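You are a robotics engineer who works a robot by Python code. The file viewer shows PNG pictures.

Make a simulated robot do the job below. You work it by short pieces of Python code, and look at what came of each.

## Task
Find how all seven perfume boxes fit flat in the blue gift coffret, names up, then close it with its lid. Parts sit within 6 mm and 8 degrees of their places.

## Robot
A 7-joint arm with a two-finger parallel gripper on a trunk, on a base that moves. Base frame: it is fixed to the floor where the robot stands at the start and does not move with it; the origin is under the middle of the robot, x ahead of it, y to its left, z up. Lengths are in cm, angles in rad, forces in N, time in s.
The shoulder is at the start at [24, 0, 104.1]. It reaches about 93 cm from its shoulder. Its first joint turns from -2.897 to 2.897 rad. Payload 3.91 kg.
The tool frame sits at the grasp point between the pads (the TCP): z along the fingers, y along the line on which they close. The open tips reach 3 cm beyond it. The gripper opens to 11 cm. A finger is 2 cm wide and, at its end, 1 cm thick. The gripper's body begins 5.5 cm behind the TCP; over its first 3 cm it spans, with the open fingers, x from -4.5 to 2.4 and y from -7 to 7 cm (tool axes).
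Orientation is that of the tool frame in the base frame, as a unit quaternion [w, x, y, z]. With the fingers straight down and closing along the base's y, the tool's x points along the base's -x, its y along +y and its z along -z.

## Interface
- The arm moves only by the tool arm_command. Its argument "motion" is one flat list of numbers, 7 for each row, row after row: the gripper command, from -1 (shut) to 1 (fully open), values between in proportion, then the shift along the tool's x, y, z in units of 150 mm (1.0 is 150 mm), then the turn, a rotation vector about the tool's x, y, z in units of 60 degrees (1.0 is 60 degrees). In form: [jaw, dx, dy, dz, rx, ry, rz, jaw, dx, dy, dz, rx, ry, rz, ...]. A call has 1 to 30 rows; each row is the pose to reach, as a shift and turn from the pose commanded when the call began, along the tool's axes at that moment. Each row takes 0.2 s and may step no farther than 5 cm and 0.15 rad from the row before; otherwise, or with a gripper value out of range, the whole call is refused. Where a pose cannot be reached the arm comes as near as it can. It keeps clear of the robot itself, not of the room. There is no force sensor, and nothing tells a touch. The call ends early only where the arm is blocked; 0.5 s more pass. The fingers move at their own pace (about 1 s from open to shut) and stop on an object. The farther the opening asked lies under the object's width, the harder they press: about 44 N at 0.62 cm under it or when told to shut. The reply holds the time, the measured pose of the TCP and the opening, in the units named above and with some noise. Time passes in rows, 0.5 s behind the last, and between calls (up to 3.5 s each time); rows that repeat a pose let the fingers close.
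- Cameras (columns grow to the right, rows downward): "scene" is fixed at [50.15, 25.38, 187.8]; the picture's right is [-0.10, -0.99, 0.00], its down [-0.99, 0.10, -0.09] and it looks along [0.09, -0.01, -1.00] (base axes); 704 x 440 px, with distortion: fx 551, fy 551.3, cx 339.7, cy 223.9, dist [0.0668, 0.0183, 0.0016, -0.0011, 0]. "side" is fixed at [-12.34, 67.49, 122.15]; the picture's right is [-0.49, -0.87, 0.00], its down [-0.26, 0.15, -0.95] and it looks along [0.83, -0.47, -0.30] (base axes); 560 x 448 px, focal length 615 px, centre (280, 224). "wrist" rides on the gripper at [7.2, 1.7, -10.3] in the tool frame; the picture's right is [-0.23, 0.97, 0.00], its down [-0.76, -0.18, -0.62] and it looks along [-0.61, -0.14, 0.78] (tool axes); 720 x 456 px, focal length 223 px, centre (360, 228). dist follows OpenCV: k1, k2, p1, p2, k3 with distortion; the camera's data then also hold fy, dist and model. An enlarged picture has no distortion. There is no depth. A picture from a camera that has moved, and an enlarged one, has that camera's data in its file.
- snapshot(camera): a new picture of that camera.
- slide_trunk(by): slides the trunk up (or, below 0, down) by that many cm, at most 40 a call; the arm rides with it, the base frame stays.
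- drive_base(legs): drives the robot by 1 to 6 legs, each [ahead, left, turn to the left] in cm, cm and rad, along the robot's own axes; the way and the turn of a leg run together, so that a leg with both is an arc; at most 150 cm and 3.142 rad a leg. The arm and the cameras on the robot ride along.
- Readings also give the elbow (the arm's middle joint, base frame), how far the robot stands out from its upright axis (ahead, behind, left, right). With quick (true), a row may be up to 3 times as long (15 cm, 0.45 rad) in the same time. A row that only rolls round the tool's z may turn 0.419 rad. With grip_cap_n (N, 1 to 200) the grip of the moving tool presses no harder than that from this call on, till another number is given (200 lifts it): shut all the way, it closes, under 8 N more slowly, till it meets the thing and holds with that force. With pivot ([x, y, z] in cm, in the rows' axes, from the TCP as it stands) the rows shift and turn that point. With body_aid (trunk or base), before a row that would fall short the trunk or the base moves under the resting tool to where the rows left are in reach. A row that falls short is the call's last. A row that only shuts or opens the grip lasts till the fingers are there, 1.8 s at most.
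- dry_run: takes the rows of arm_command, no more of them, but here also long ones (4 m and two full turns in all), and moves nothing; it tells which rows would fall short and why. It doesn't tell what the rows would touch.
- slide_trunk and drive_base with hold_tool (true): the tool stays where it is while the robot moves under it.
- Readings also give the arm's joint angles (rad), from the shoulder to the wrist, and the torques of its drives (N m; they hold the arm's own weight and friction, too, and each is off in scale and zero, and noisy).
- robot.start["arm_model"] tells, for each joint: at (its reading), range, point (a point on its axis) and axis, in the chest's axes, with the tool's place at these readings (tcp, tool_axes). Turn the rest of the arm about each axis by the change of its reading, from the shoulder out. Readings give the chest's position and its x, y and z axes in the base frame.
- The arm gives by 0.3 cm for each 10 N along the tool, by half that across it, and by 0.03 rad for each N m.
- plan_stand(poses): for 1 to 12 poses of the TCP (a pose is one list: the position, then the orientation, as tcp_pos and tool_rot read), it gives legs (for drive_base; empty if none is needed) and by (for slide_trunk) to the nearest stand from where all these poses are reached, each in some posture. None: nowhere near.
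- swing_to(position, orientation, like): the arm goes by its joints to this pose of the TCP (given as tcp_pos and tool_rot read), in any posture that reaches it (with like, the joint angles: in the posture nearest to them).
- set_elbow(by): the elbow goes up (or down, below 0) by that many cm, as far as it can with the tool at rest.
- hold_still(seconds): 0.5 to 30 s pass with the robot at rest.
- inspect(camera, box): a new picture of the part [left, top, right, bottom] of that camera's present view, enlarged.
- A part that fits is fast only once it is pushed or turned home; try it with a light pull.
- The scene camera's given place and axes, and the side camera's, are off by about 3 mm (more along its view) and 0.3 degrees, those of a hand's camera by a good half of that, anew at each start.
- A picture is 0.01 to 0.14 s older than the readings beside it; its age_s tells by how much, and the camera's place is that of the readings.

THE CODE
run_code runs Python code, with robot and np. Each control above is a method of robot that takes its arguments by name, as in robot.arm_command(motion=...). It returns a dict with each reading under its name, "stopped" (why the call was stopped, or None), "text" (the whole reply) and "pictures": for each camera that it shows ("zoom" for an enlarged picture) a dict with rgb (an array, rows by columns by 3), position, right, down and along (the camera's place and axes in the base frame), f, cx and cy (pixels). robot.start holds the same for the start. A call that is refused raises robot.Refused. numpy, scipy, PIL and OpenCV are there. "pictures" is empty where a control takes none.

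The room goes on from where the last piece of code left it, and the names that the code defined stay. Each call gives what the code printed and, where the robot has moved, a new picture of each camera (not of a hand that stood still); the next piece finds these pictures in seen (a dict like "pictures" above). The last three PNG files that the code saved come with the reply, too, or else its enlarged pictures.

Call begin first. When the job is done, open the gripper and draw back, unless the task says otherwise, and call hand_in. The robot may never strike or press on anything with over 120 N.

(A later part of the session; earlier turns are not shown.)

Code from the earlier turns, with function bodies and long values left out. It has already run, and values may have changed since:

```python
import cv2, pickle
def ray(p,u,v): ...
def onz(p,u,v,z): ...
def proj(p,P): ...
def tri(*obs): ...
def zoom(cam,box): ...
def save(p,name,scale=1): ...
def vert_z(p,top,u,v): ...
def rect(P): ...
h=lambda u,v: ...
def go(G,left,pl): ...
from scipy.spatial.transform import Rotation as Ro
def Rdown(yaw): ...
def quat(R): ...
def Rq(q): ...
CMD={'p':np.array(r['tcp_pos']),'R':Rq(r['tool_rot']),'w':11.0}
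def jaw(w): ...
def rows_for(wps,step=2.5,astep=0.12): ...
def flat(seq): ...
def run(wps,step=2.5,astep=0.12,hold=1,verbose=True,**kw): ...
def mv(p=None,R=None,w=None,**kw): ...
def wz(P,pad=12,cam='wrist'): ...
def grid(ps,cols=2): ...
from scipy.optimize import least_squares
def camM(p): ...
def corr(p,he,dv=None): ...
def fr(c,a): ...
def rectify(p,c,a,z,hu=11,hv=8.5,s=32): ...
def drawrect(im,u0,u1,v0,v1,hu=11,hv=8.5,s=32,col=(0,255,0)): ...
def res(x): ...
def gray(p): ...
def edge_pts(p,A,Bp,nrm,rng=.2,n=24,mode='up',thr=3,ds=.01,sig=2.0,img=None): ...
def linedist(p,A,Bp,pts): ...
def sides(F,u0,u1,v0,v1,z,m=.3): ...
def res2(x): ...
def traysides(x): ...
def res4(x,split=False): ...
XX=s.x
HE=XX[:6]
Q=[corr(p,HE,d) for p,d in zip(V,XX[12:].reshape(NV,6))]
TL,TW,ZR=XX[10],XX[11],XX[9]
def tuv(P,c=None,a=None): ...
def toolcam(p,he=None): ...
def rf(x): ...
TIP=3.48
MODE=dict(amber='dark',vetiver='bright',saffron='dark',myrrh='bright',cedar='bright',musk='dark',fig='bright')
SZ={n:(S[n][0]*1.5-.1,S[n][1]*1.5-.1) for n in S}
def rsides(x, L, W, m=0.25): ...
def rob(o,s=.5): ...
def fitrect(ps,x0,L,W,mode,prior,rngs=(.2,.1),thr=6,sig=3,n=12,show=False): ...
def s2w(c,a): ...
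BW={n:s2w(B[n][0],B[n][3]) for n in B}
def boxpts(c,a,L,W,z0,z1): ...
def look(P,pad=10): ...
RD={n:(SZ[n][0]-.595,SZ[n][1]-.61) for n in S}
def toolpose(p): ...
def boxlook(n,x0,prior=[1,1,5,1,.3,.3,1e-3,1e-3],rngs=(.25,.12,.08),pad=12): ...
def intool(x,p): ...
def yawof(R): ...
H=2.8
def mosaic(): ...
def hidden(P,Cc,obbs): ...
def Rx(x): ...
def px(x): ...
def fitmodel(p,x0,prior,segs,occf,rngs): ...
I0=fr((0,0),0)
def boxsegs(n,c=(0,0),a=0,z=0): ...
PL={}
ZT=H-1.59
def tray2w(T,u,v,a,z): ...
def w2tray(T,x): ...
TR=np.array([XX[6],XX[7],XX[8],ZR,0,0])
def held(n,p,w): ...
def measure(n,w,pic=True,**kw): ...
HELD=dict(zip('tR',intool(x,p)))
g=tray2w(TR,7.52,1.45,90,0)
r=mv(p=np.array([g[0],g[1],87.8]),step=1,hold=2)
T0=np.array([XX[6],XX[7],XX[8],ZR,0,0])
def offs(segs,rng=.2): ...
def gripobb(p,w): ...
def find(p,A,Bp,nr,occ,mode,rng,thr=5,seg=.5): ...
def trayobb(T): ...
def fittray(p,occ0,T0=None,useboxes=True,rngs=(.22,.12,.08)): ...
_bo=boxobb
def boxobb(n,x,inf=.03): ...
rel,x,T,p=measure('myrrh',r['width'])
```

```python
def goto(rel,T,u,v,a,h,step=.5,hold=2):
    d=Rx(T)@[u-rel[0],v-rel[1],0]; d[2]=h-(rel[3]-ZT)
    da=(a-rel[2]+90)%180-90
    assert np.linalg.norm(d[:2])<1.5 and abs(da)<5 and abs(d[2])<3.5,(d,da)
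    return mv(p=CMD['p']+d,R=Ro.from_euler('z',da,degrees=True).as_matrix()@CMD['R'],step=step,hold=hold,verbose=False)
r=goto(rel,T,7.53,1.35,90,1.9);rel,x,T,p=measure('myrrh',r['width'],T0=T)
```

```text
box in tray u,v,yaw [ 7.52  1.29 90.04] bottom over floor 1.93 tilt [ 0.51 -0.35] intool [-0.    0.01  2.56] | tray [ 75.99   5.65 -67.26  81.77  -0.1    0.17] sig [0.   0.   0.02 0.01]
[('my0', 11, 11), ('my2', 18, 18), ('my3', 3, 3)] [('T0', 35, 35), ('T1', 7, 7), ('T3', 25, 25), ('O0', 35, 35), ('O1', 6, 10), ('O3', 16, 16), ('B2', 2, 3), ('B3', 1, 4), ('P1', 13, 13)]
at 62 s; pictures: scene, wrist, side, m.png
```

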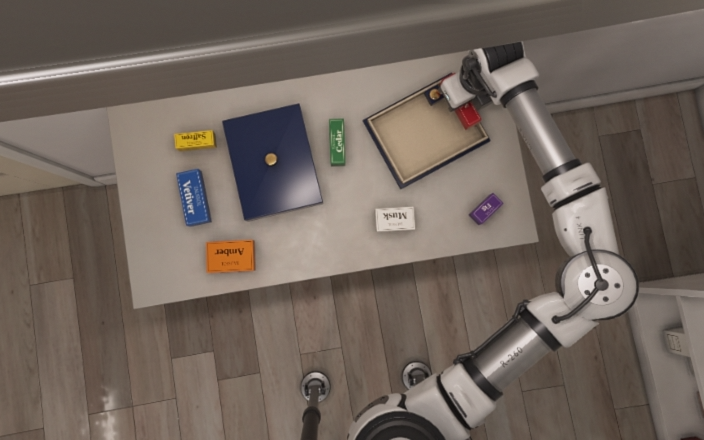

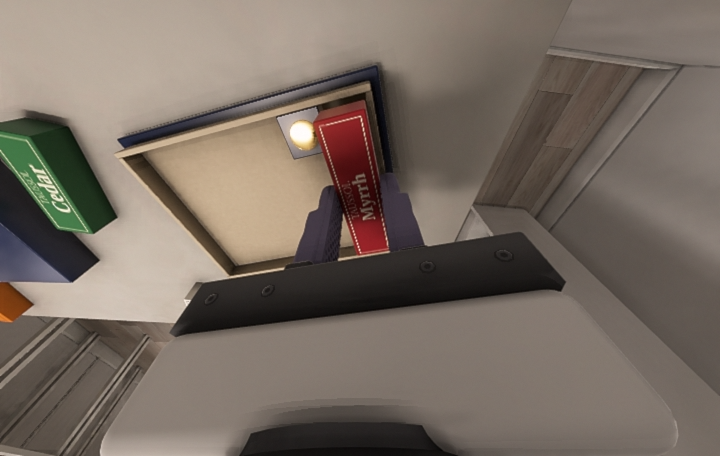

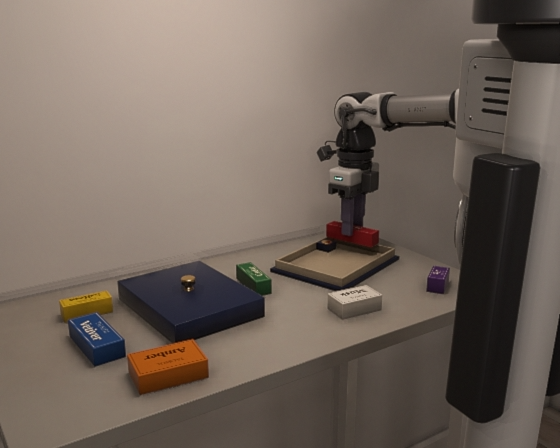

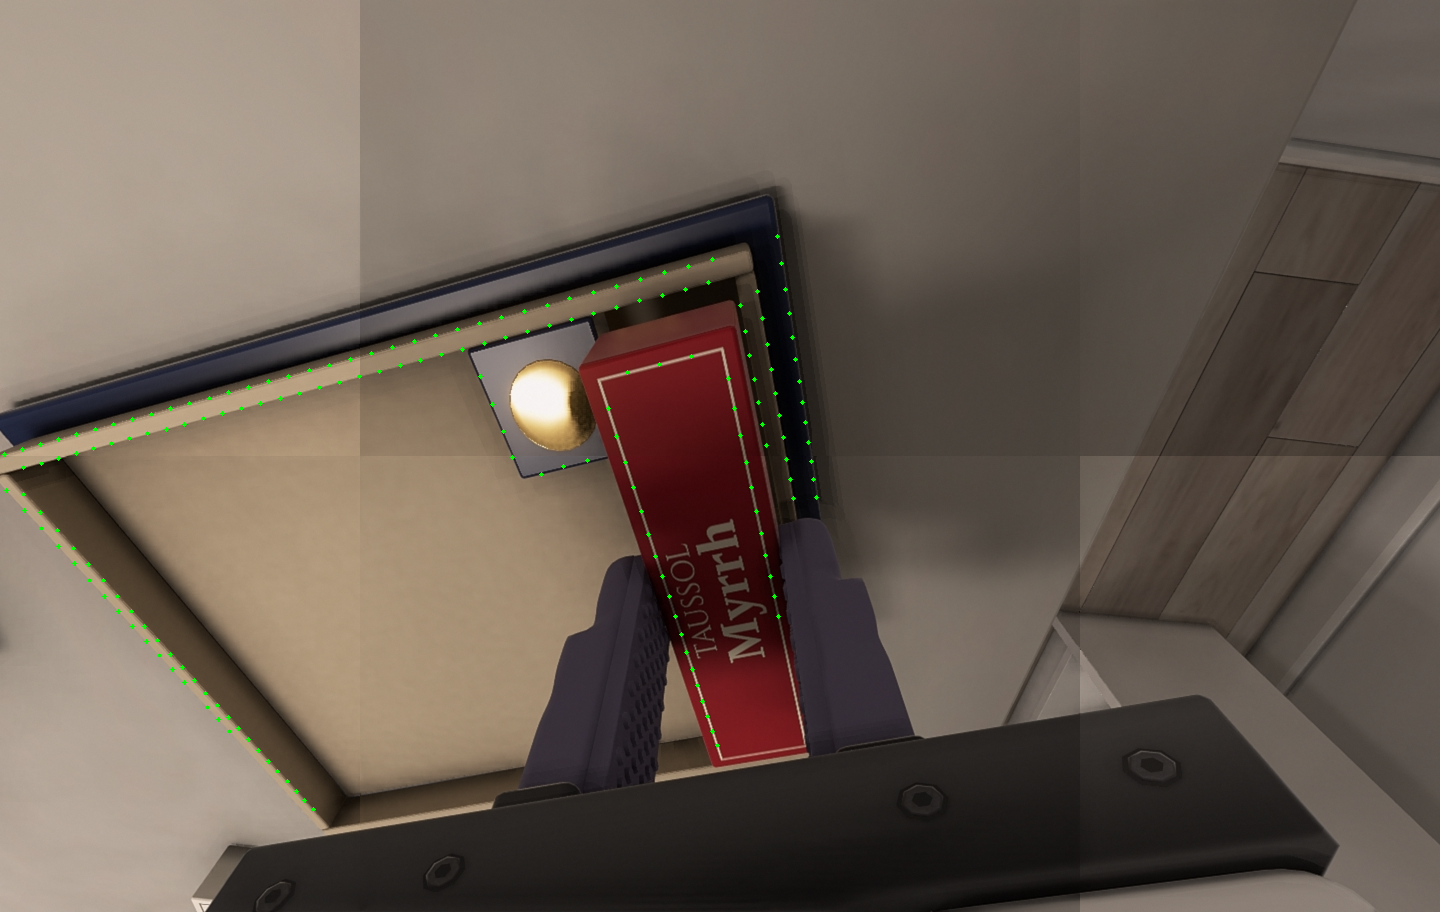

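```python
TR[:4]=[75.98,5.58,-67.3,81.83]
r=goto(rel,T,7.53,1.35,90,1.1,step=.3);rel,x,T,p=measure('myrrh',r['width'],pic=False)
assert abs(intool(x,p)[0][2]-HELD['t'][2])<.06
r=goto(rel,T,7.55,1.56,90,.3,step=.3);rel,x,T,p=measure('myrrh',r['width'])
```

```text
box in tray u,v,yaw [ 7.54  1.4  90.05] bottom over floor 1.09 tilt [ 0.55 -0.22] intool [-0.    0.01  2.56] | tray [ 76.1    5.57 -67.37  81.89  -0.01   0.03] sig [0.   0.01 0.02 0.02]
box in tray u,v,yaw [ 7.53  1.52 90.06] bottom over floor 0.12 tilt [ 0.51 -0.36] intool [-0.    0.01  2.56] | tray [ 76.07   5.45 -67.3   81.86  -0.16  -0.  ] sig [0.   0.01 0.03 0.02]
[('my0', 11, 11), ('my2', 18, 18), ('my3', 3, 3)] [('T0', 31, 31), ('T1', 0, 2), ('T3', 20, 21), ('O0', 35, 35), ('O1', 8, 8), ('O3', 9, 9), ('B2', 3, 3), ('B3', 2, 4)]
at 64 s; pictures: scene, wrist, side, m.png
```

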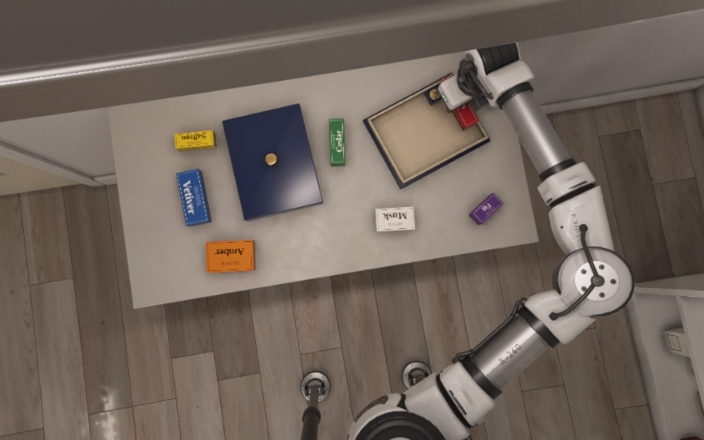

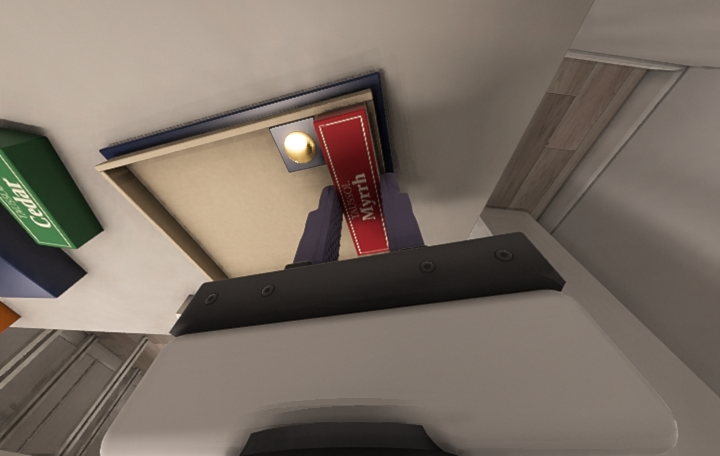

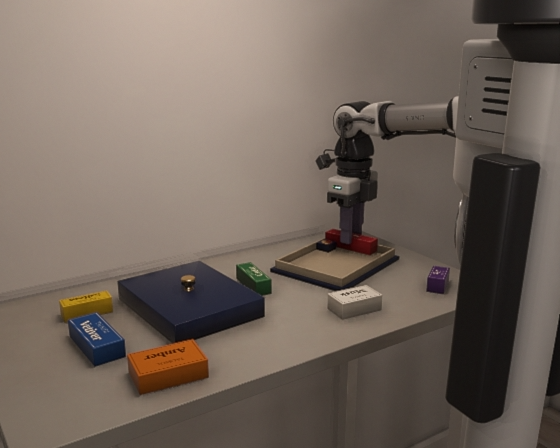

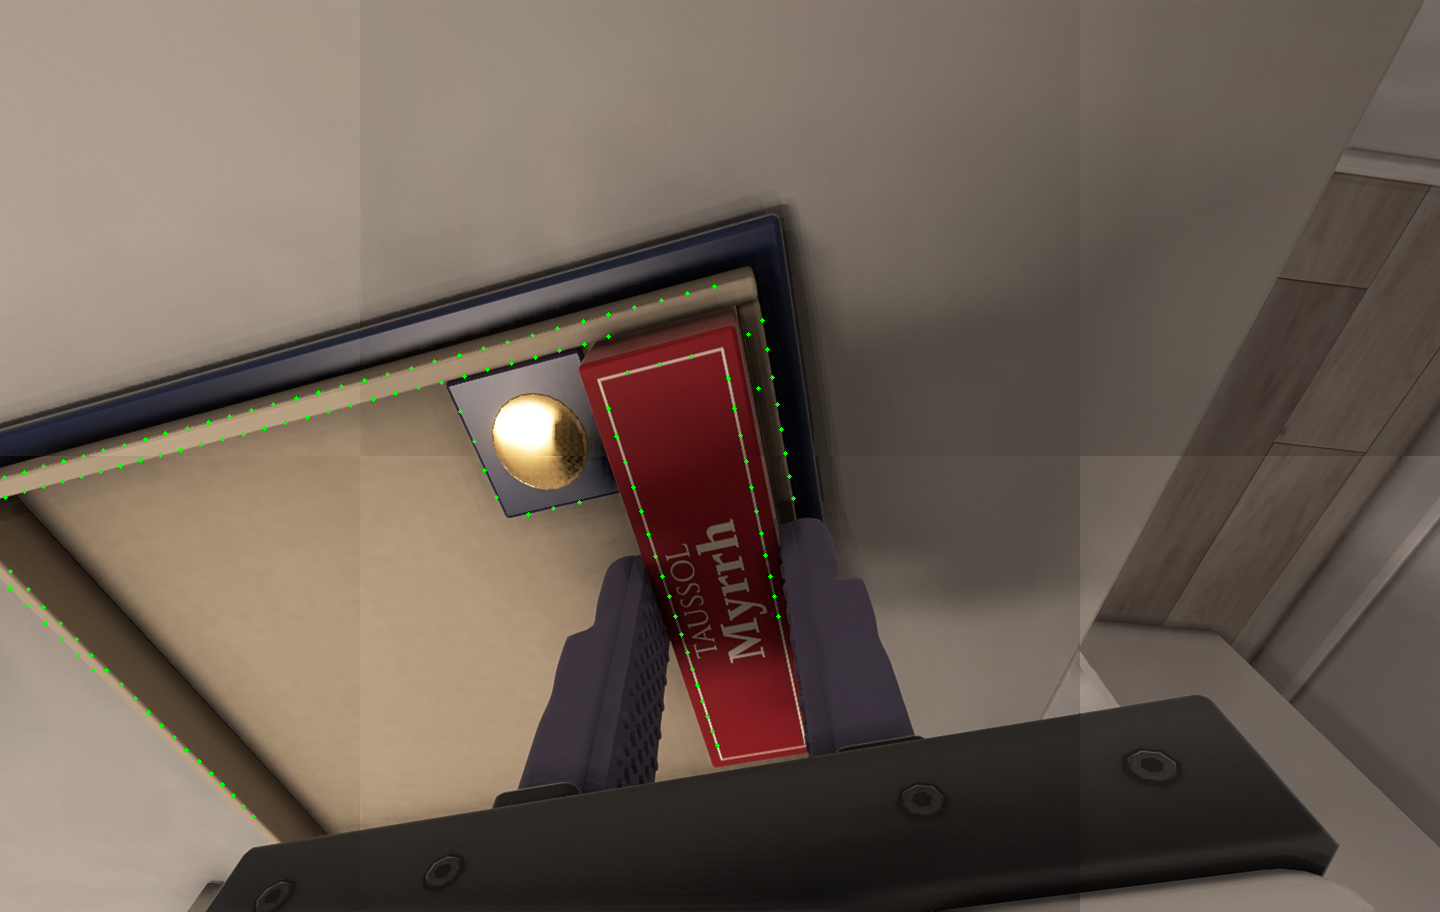

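```python
r=goto(rel,T,7.58,1.57,90,-.02,step=.3);rel,x,T,p=measure('myrrh',r['width'],pic=False)
r=mv(w=3.7,hold=4,verbose=False);rel,x,T,p=measure('myrrh',r['width'],pic=False)
r=mv(p=CMD['p']+[0,0,2],step=.6,hold=0,verbose=False)
PL['myrrh']=tuple(rel[:3])
def survey(u=0,v=0,yaw=-67.3,z=92,update=True):
    g=tray2w(TR,u,v,0,0)
    r=run([(np.r_[CMD['p'][:2],max(CMD['p'][2],90)],CMD['R'],CMD['w']),(np.array([g[0],g[1],z]),Rdown(yaw),11)],hold=4,verbose=False,astep=.14)
    p=mosaic();go_=gripobb(p,r['width']);T,it,st,ob=fittray(p,go_,useboxes=False);print('tray',T,st[:4],it)
    for n in PL:
        x,ib,sb,ob=fitmodel(p,tray2w(T,*PL[n],ZT),[.3,.3,2,.3,1,1],boxsegs(n),lambda x,t:go_,(.2,.12,.08))
        rel=w2tray(T,x);print(n,rel.round(3),'tilt',x[4:6],'sig',sb[:4],[i[1] for i in ib])
        if update and sb[:2].max()<.03: PL[n]=tuple(rel[:3])
    im=rectify(p,T[:2],T[2],T[3]+ZT,s=50)
    drawrect(im,-TL/2,TL/2,-TW/2,TW/2,s=50);save(im,'s.png');return T,p
T,p=survey(2,0,-110)
```

```text
box in tray u,v,yaw [ 7.53  1.53 90.05] bottom over floor -0.01 tilt [ 0.49 -0.41] intool [-0.    0.01  2.56] | tray [ 75.97   5.5  -67.4   81.9   -0.1   -0.  ] sig [0.   0.01 0.03 0.02]
box in tray u,v,yaw [ 7.54  1.53 89.5 ] bottom over floor -0.17 tilt [ 0.54 -0.15] intool [0.   0.02 2.7 ] | tray [ 76.06   5.65 -67.28  81.8   -0.05  -0.04] sig [0.   0.01 0.03 0.02]
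tray [ 76.09   5.53 -67.29  81.75  -0.    -0.21] [0.   0.01 0.03 0.01] [('T0', 24, 24), ('T1', 4, 4), ('T2', 35, 35), ('T3', 22, 22), ('O0', 27, 27), ('O1', 2, 2), ('O2', 35, 35), ('O3', 21, 21), ('B1', 3, 4), ('B2', 4, 4), ('P0', 28, 28), ('P3', 22, 22)]
myrrh [ 7.59  1.55 89.45  1.16] tilt [0.48 0.09] sig [0.02 0.03 0.39 0.07] [18, 3, 13, 3]
at 70 s; pictures: scene, wrist, side, s.png
```

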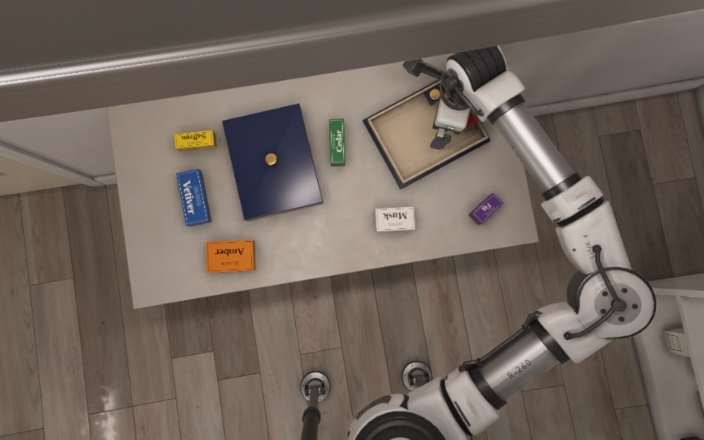

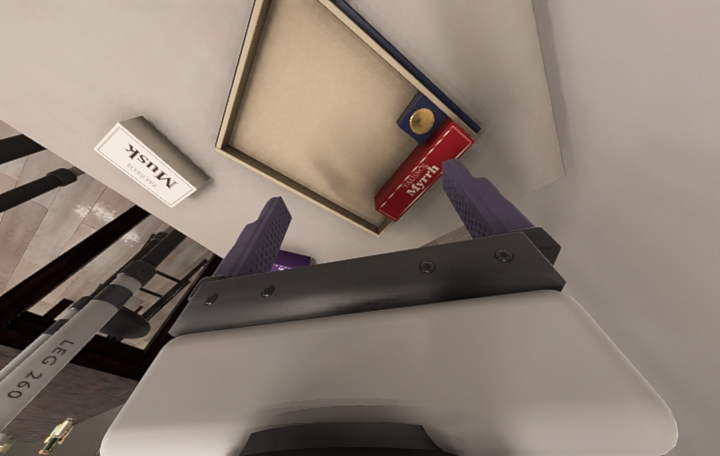

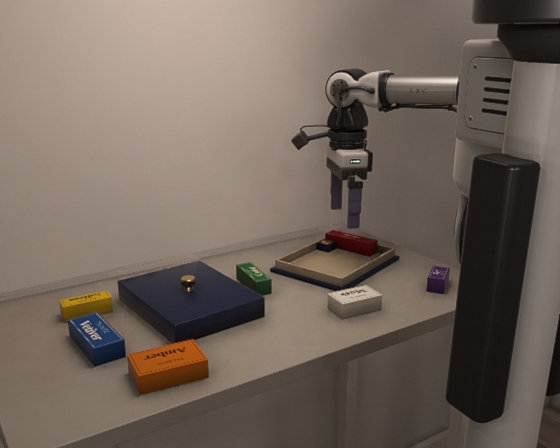

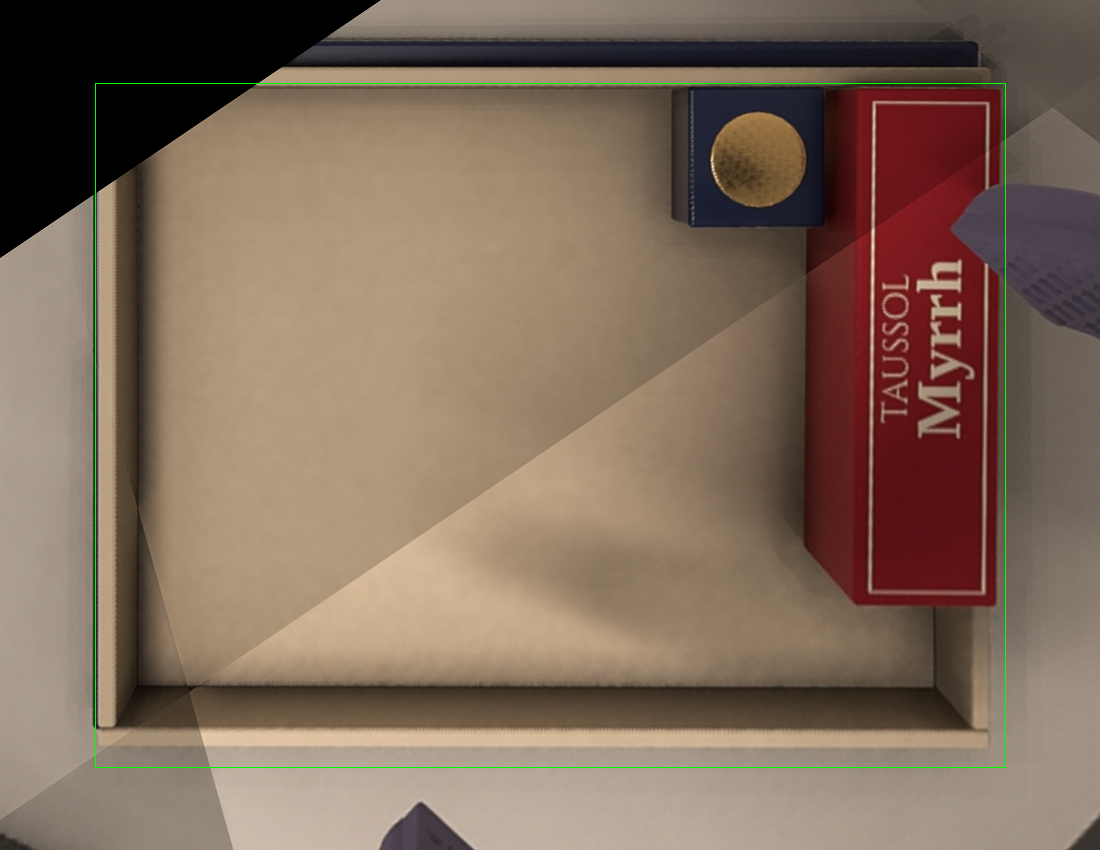

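```python
ZT=1.17
def travel(xy,yaw,z=91,w=None,step=2.5):
    y0=yawof(CMD['R']); y0=y0-360 if y0>40 else y0
    w=CMD['w'] if w is None else w
    p0=np.r_[CMD['p'][:2],max(z,CMD['p'][2])];p1=np.r_[xy,z]
    wps=[(p0,CMD['R'],CMD['w'])]+[(p0+(p1-p0)*k/3,Rdown(y0+(yaw-y0)*k/3),w) for k in(1,2,3)]
    return run(wps,step=step,astep=.12,hold=1,verbose=False)
def hover(n,yaw,along=False,extra=1.6,off=0):
    c,a=BW[n];w=min(11,SZ[n][0 if along else 1]+extra)
    travel(c,yaw,w=w);r=mv(p=np.r_[c,87],step=1.2,hold=2)
    p=mosaic();x,ib,sb,ob=fitmodel(p,[*c,a,82.13,0,0],[1,1,3,.15,.15,.15],boxsegs(n),lambda x,t:gripobb(p,r['width']),(.27,.2,.12,.08))
    t,Rb=intool(x,p);da=(x[2]-yawof(toolpose(p)[1])+45)%90-45
    print(x,ib,'intool',t,'dyaw',da);return x,p,t,da,ib
def pick(n,x,p,t,da,dep=.95,cap=22):
    global HELD
    assert abs(t[2]-4.9)<.35 and np.hypot(*t[:2])<.7 and abs(da)<2
    r=mv(p=CMD['p']+CMD['R']@[t[0],t[1],0],R=Ro.from_euler('z',da,degrees=True).as_matrix()@CMD['R'],hold=0,verbose=False)
    r=mv(p=CMD['p']+[0,0,-(t[2]-(TIP-dep))],step=.7,hold=2,verbose=False)
    def chk(x,pr):
        p=mosaic();x,ib,sb,ob=fitmodel(p,x,pr,boxsegs(n),lambda x,t:gripobb(p,r['width']),(.22,.12,.08))
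        print('w',r['width'],x,'intool',intool(x,p)[0],'dyaw %.2f'%((x[2]-yawof(toolpose(p)[1])+45)%90-45),[i[1] for i in ib]);return x,p
    x,p=chk(x,[1,1,3,.15,.15,.15])
    r=mv(w=0,hold=3,grip_cap_n=cap,verbose=False);x,p=chk(x,[1,1,3,.15,.3,.3])
    r=mv(p=CMD['p']+[0,0,3.5],step=.7,hold=2,verbose=False);x[3]+=3.5;x,p=chk(x,[1,1,3,.3,1,1])
    HELD=dict(zip('tR',intool(x,p)));return r
x,p,t,da,ib=hover('vetiver',6.4)
```

```text
tcp [67.05, 52.23, 87.13] err [ 0.09 -0.09  0.13] rot err [ 0.22  0.24 -0.09] w 5.98 q [ 0.19  1.71 -1.6   1.68 -1.44  1.52 -1.77] elb [60.44, 16.6, 108.69]
[66.96 52.05  6.23 82.13  0.02 -0.09] [('ve0', 18, 18), ('ve1', 6, 6), ('ve2', 18, 18), ('ve3', 6, 6)] intool [-0.11 -0.28  4.93] dyaw 0.10865975272988493
at 77 s; pictures: scene, wrist, side, 193_zoom.png, 194_zoom.png, 195_zoom.png
```

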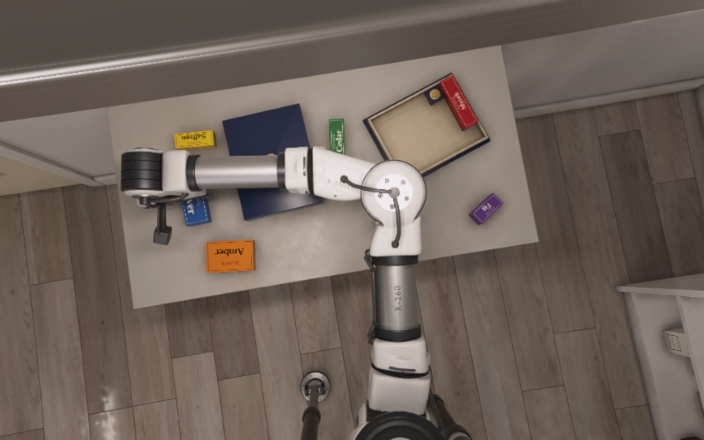

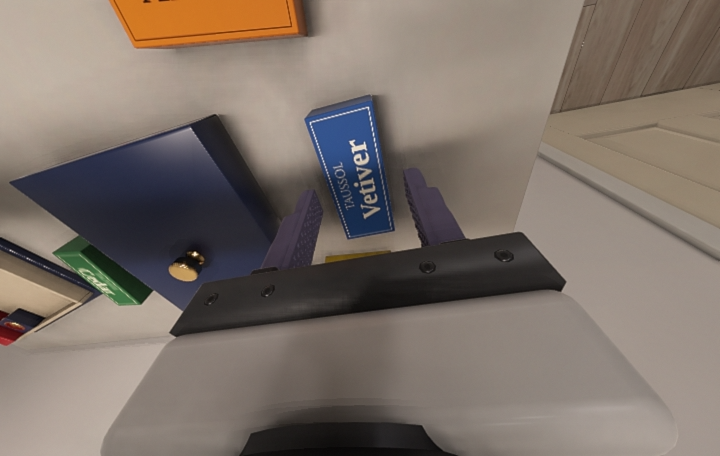

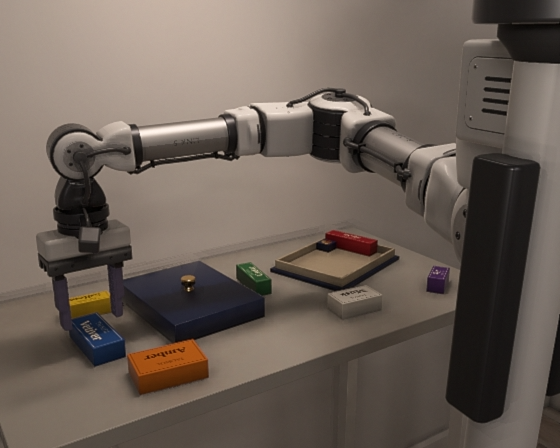

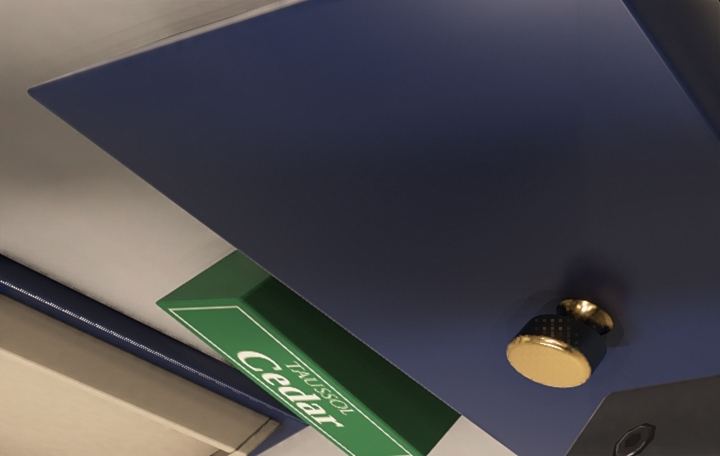

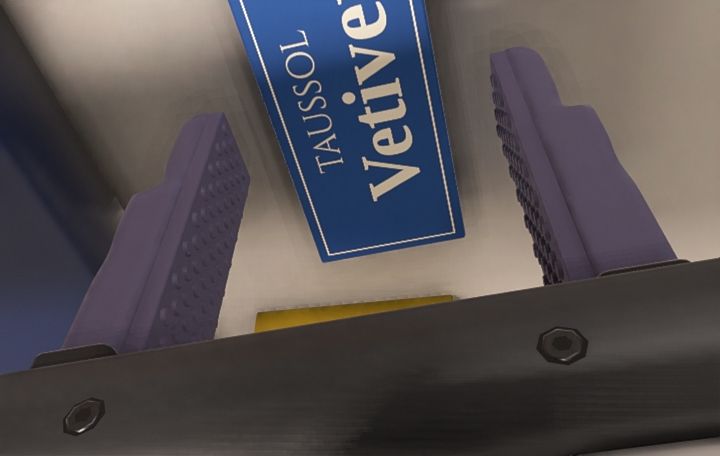

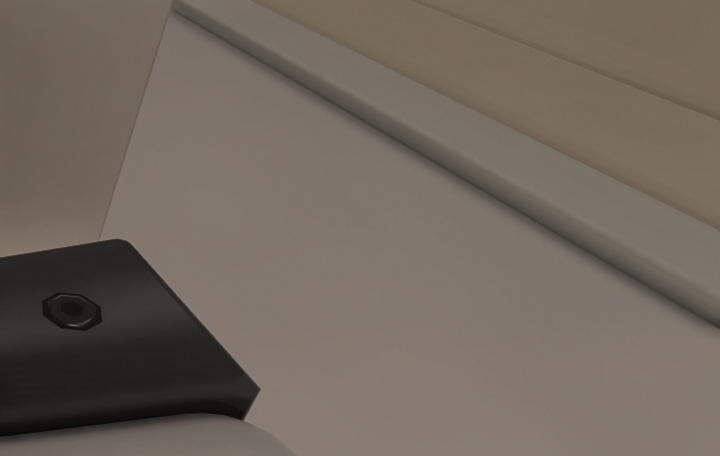

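```python
r=pick('vetiver',x,p,t,da,dep=1.3)
def over(n,u,v,yaw,h=3.4):
    g=tray2w(TR,u,v,0,0);xy=g[:2]-(Rdown(yaw)@HELD['t'])[:2]
    travel(xy,yaw,z=92,step=2);r=mv(p=np.r_[xy,TR[3]+ZT+h+HELD['t'][2]],step=1,hold=2)
    return (r,*measure(n,r['width']))
r,rel,x,T,p=over('vetiver',.5,1.25,-67.3)
```

```text
w 5.98 [67.04 52.12  6.32 82.16  0.02 -0.09] intool [0.02 0.01 2.34] dyaw 0.12 [17, 17, 6]
w 4.36 [67.04 52.13  6.28 82.16  0.02 -0.09] intool [0.03 0.02 2.35] dyaw 0.08 [17, 17, 6]
w 4.36 [67.13 52.11  6.31 85.52  0.02 -0.01] intool [0.03 0.02 2.35] dyaw 0.08 [17, 17, 6]
tcp [77.29, 5.55, 88.79] err [-0.03 -0.02  0.04] rot err [ 0.13 -0.22  0.05] w 4.36 q [ 1.09  1.74 -1.59  1.62 -1.41  1.54 -1.44] elb [44.18, -9.97, 109.97]
box in tray u,v,yaw [0.4  1.22 0.16] bottom over floor 3.53 tilt [ 0.06 -0.23] intool [0.03 0.02 2.35] | tray [ 76.07   5.45 -67.34  81.78  -0.13  -0.03] sig [0.   0.   0.03 0.01]
[('ve0', 17, 17), ('ve2', 17, 17), ('ve3', 6, 6)] [('T0', 23, 24), ('T2', 25, 25), ('T3', 19, 19), ('O0', 25, 25), ('O2', 25, 25), ('O3', 12, 15), ('P0', 29, 29), ('P3', 13, 13), ('my3', 2, 2)]
at 89 s; pictures: scene, wrist, side, m.png
```

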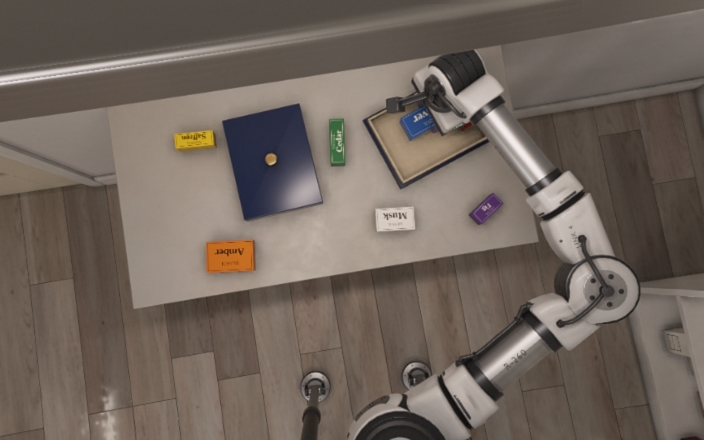

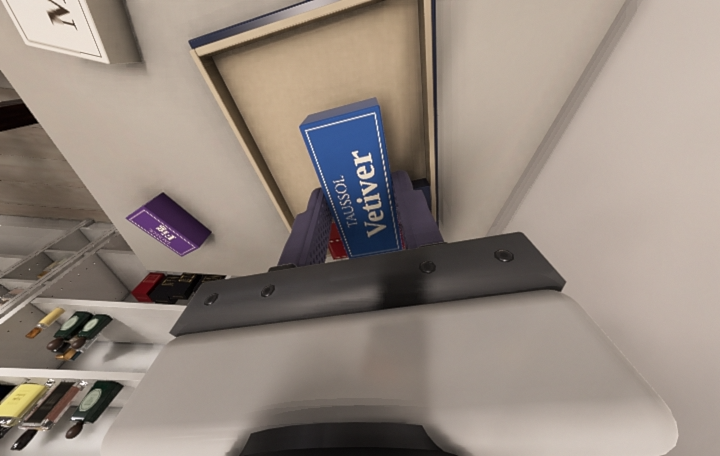

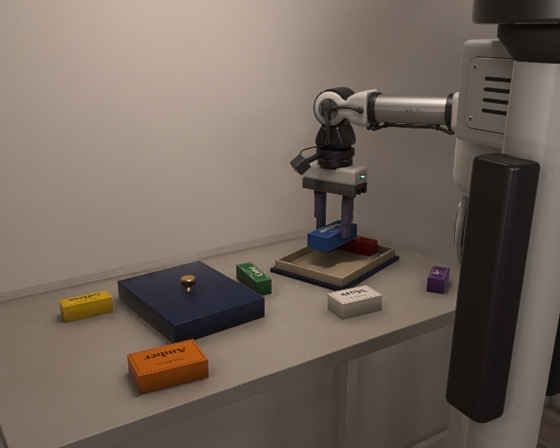

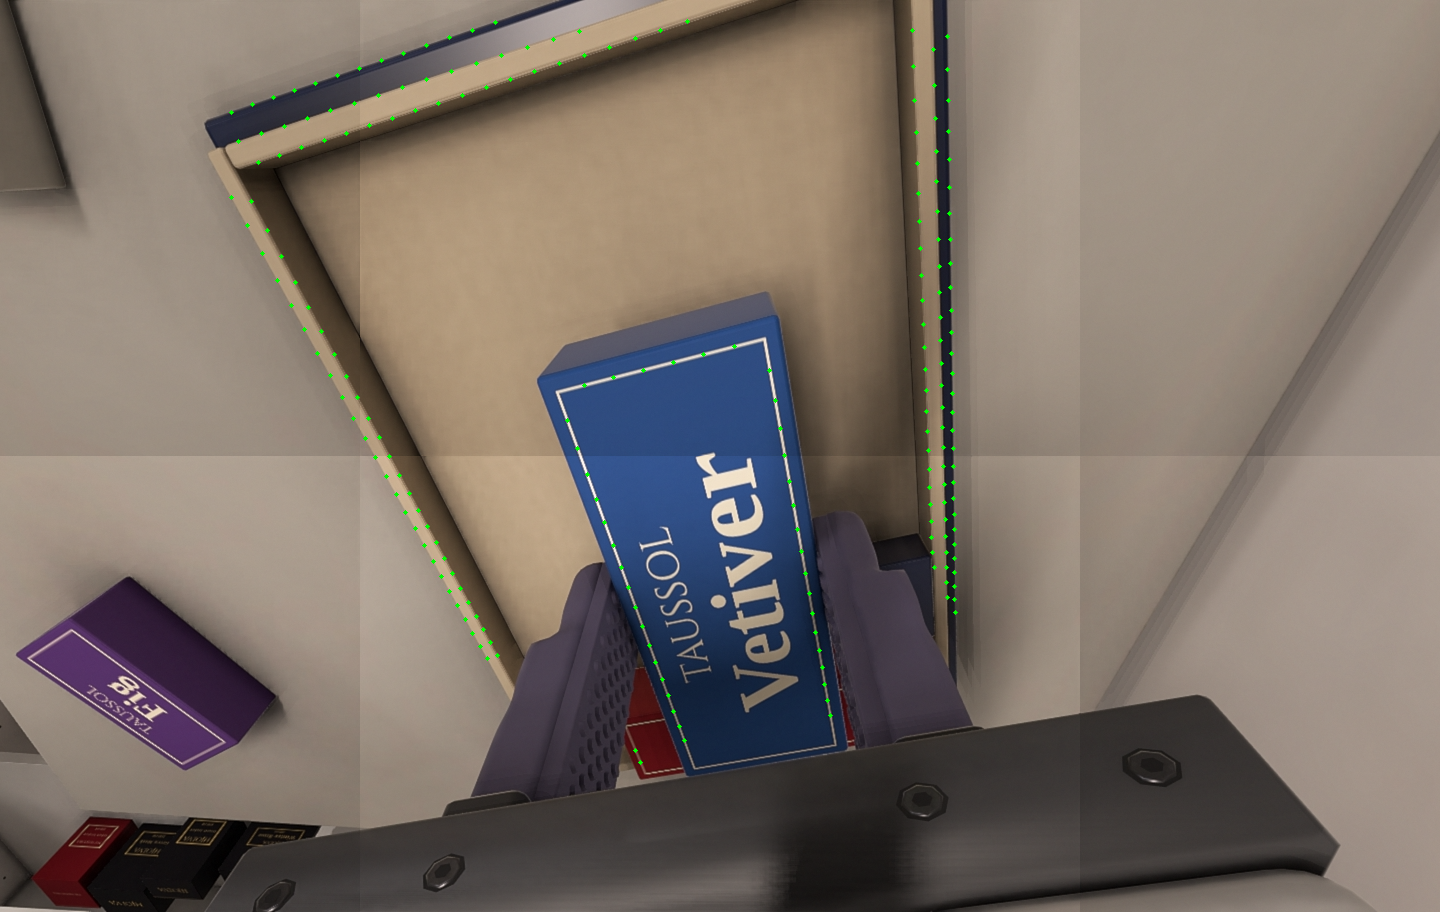

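```python
n='vetiver'
r=goto(rel,T,.5,1.25,0,.4,step=.6);rel,x,T,p=measure(n,r['width'],pic=False)
r=goto(rel,T,.8,1.53,0,.2,step=.2);rel,x,T,p=measure(n,r['width'])
```

```text
box in tray u,v,yaw [0.42 1.29 0.14] bottom over floor 0.27 tilt [ 0.05 -0.3 ] intool [0.03 0.01 2.35] | tray [ 76.05   5.48 -67.23  81.69  -0.15  -0.14] sig [0.01 0.   0.03 0.01]
box in tray u,v,yaw [ 0.75  1.51 -0.14] bottom over floor 0.29 tilt [-0.08 -0.16] intool [0.03 0.02 2.35] | tray [ 76.01   5.59 -67.24  81.79  -0.13  -0.14] sig [0.   0.   0.03 0.01]
[('ve0', 17, 17), ('ve2', 17, 17), ('ve3', 6, 6)] [('T0', 21, 21), ('T2', 26, 26), ('T3', 13, 13), ('O0', 23, 23), ('O2', 27, 27), ('O3', 10, 10), ('P0', 27, 27), ('P3', 8, 8)]
at 92 s; pictures: scene, wrist, side, m.png
```

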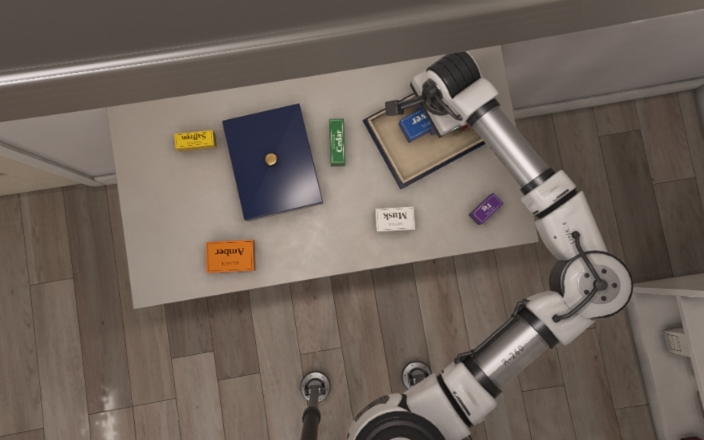

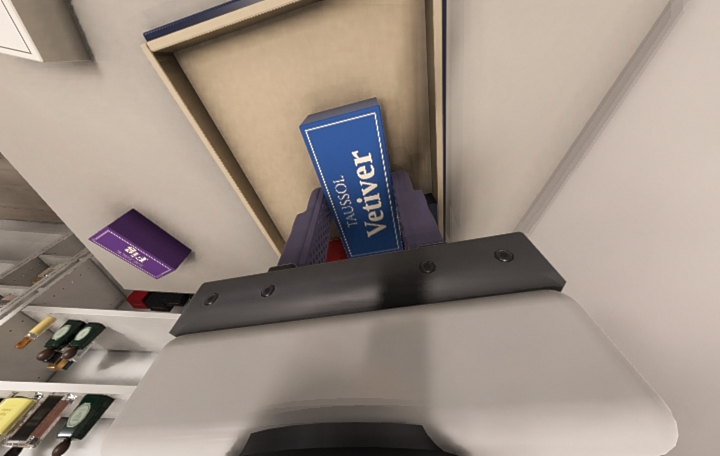

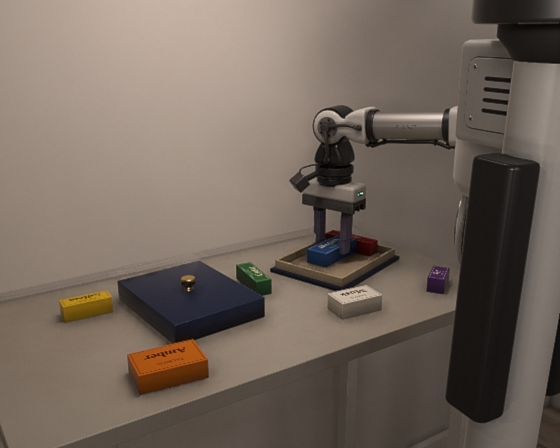

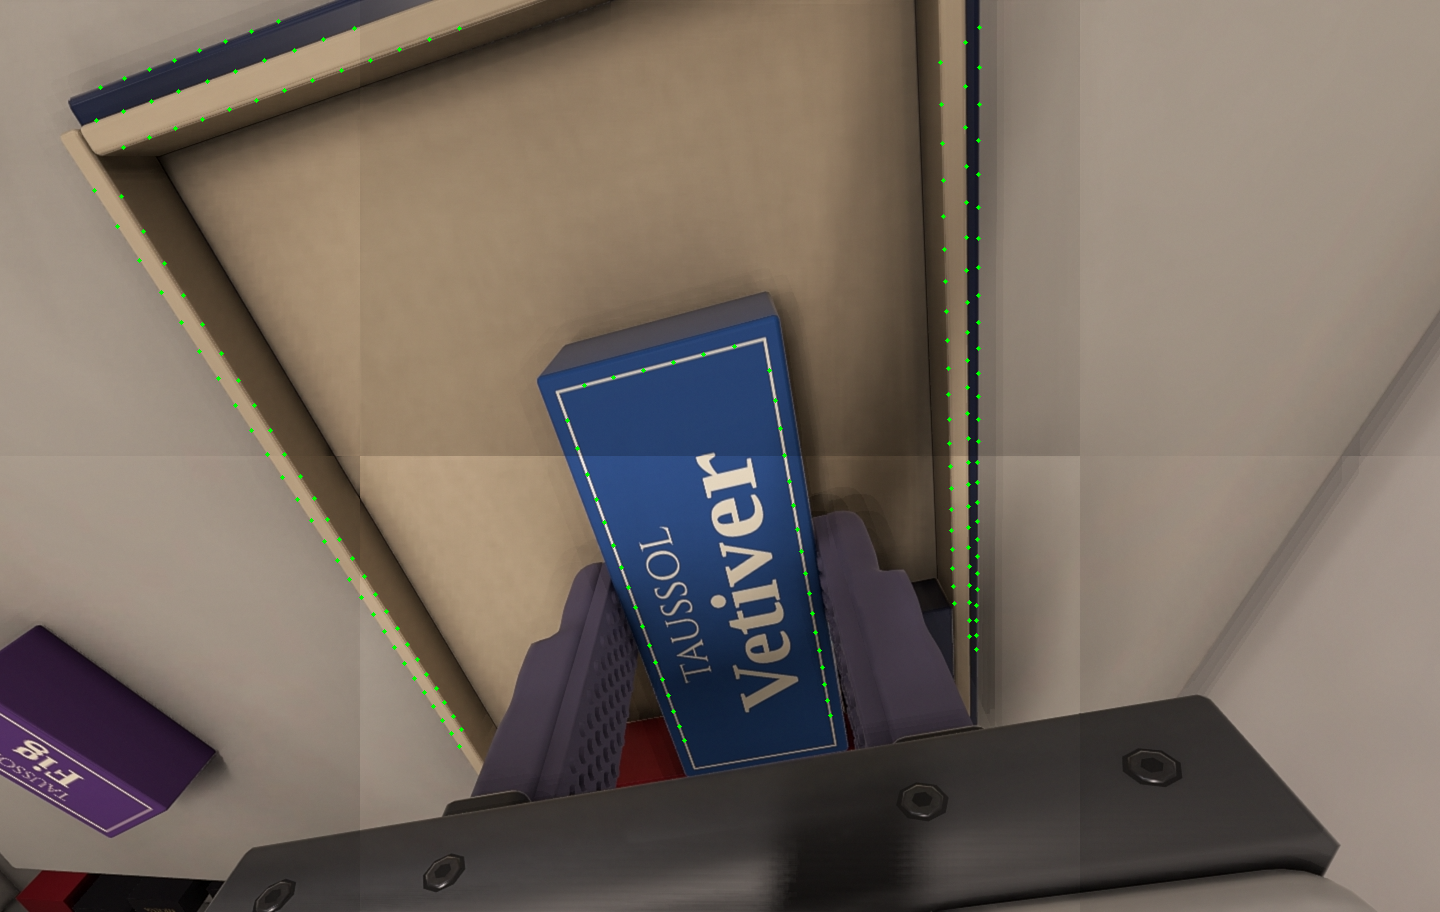

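```python
r=goto(rel,T,.82,1.52,0,-.06,step=.2);rel,x,T,p=measure(n,r['width'],pic=False)
def release(n,r,extra=.8):
    r=mv(w=min(11,r['width']+extra),hold=4,verbose=False);rel,x,T,p=measure(n,r['width'],pic=False)
    mv(p=CMD['p']+[0,0,2.2],step=.6,hold=0,verbose=False);PL[n]=tuple(rel[:3])
release(n,r)
T,p=survey(0,0,-67.3,z=94)
```

```text
box in tray u,v,yaw [ 0.89  1.51 -0.17] bottom over floor -0.02 tilt [ 0.04 -0.11] intool [0.03 0.02 2.35] | tray [ 76.05   5.58 -67.39  81.78  -0.16  -0.15] sig [0.   0.   0.03 0.01]
box in tray u,v,yaw [ 0.89  1.51 -0.18] bottom over floor -0.02 tilt [ 0.06 -0.1 ] intool [0.03 0.02 2.25] | tray [ 75.89   5.59 -67.28  81.92  -0.13  -0.15] sig [0.01 0.   0.03 0.01]
tray [ 76.1    5.66 -67.26  81.6   -0.09   0.04] [0.   0.   0.02 0.01] [('T0', 30, 30), ('T1', 5, 5), ('T2', 35, 35), ('T3', 26, 26), ('O0', 35, 35), ('O1', 3, 3), ('O2', 35, 35), ('O3', 22, 26), ('P0', 29, 29), ('P3', 24, 24)]
myrrh [ 7.58  1.54 89.66  1.19] tilt [ 0.46 -0.02] sig [0.02 0.04 0.6  0.05] [18, 3, 18, 3]
vetiver [ 0.89  1.52 -0.17  1.13] tilt [ 0.   -0.22] sig [0.01 0.01 0.09 0.04] [18, 6, 18, 6]
at 97 s; pictures: scene, wrist, side, s.png
```

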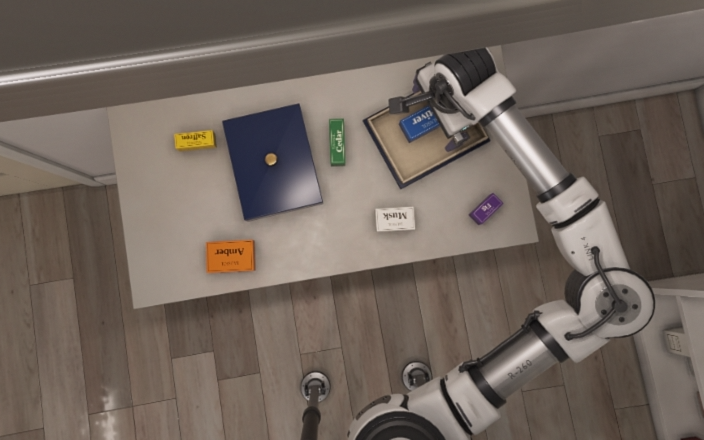

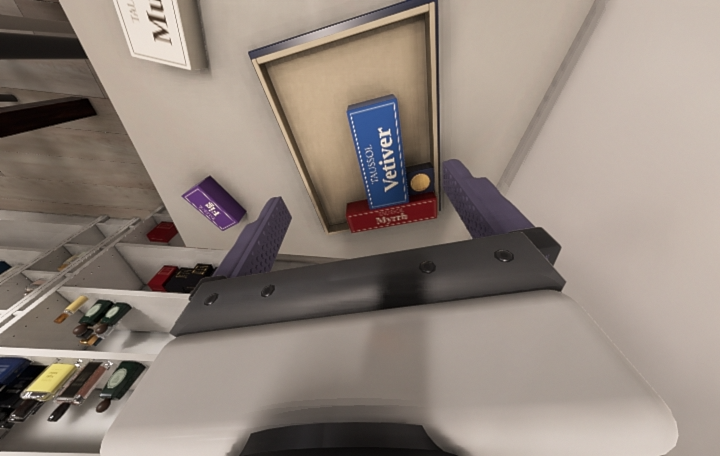

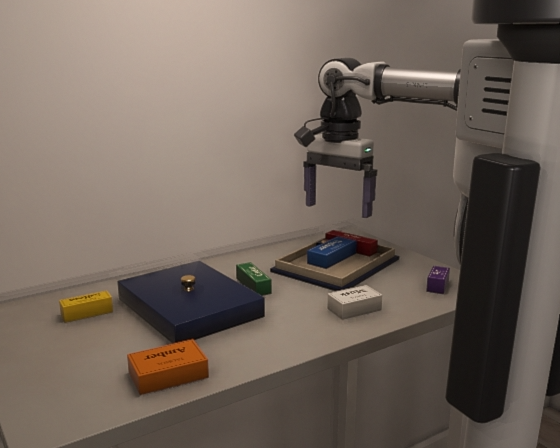

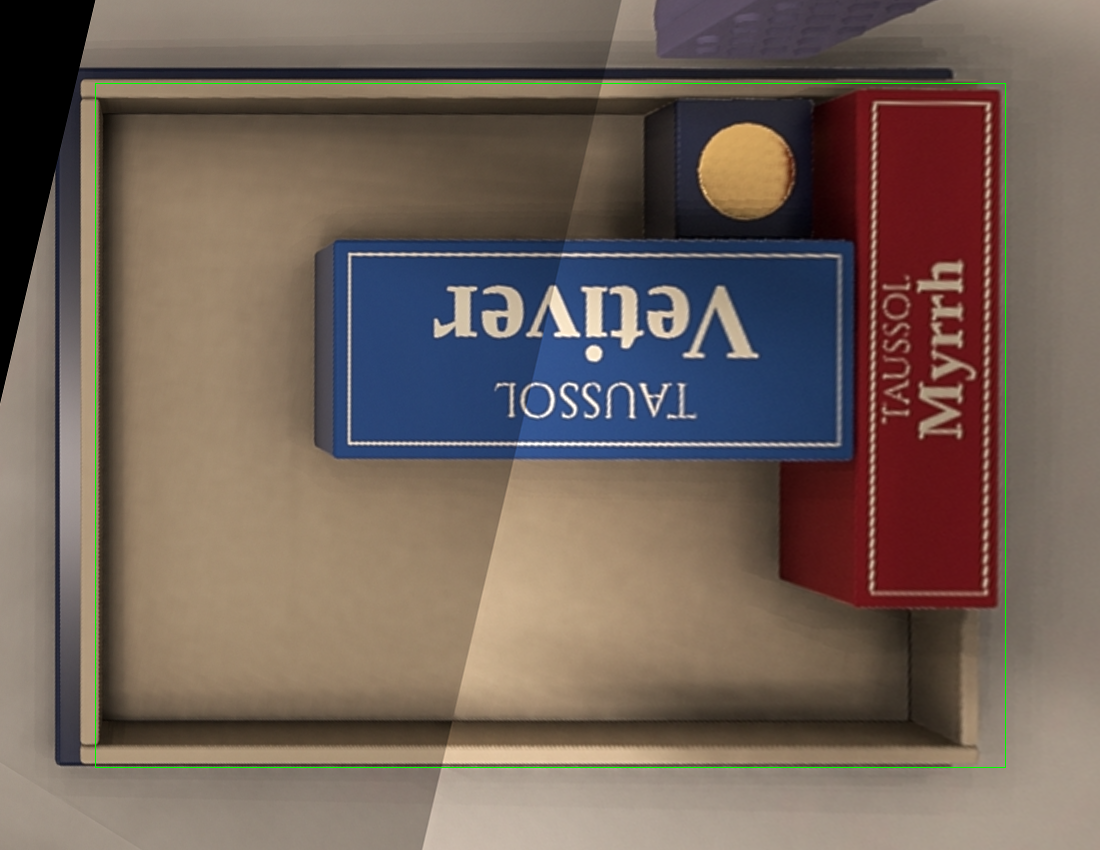

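```python
n='saffron';BW[n]=(BW[n][0]+[0.1,-.2],BW[n][1])
x,p,t,da,ib=hover(n,.4,along=True,extra=1.2);save(p['rgb'][:,360:1800],'m.png')
```

```text
tcp [78.51, 50.88, 86.99] err [ 0.22 -0.02 -0.01] rot err [-0.11 -0.   -0.06] w 8.58 q [ 0.12  1.68 -1.63  1.28 -1.45  1.55 -1.99] elb [60.93, 19.38, 107.95]
[ 78.18  50.87 -89.7   82.17  -0.04  -0.01] [('sa0', 12, 12), ('sa1', 3, 3), ('sa2', 12, 12), ('sa3', 3, 3)] intool [ 0.17 -0.05  4.89] dyaw -0.07142424327682306
at 104 s; pictures: scene, wrist, side, m.png
```

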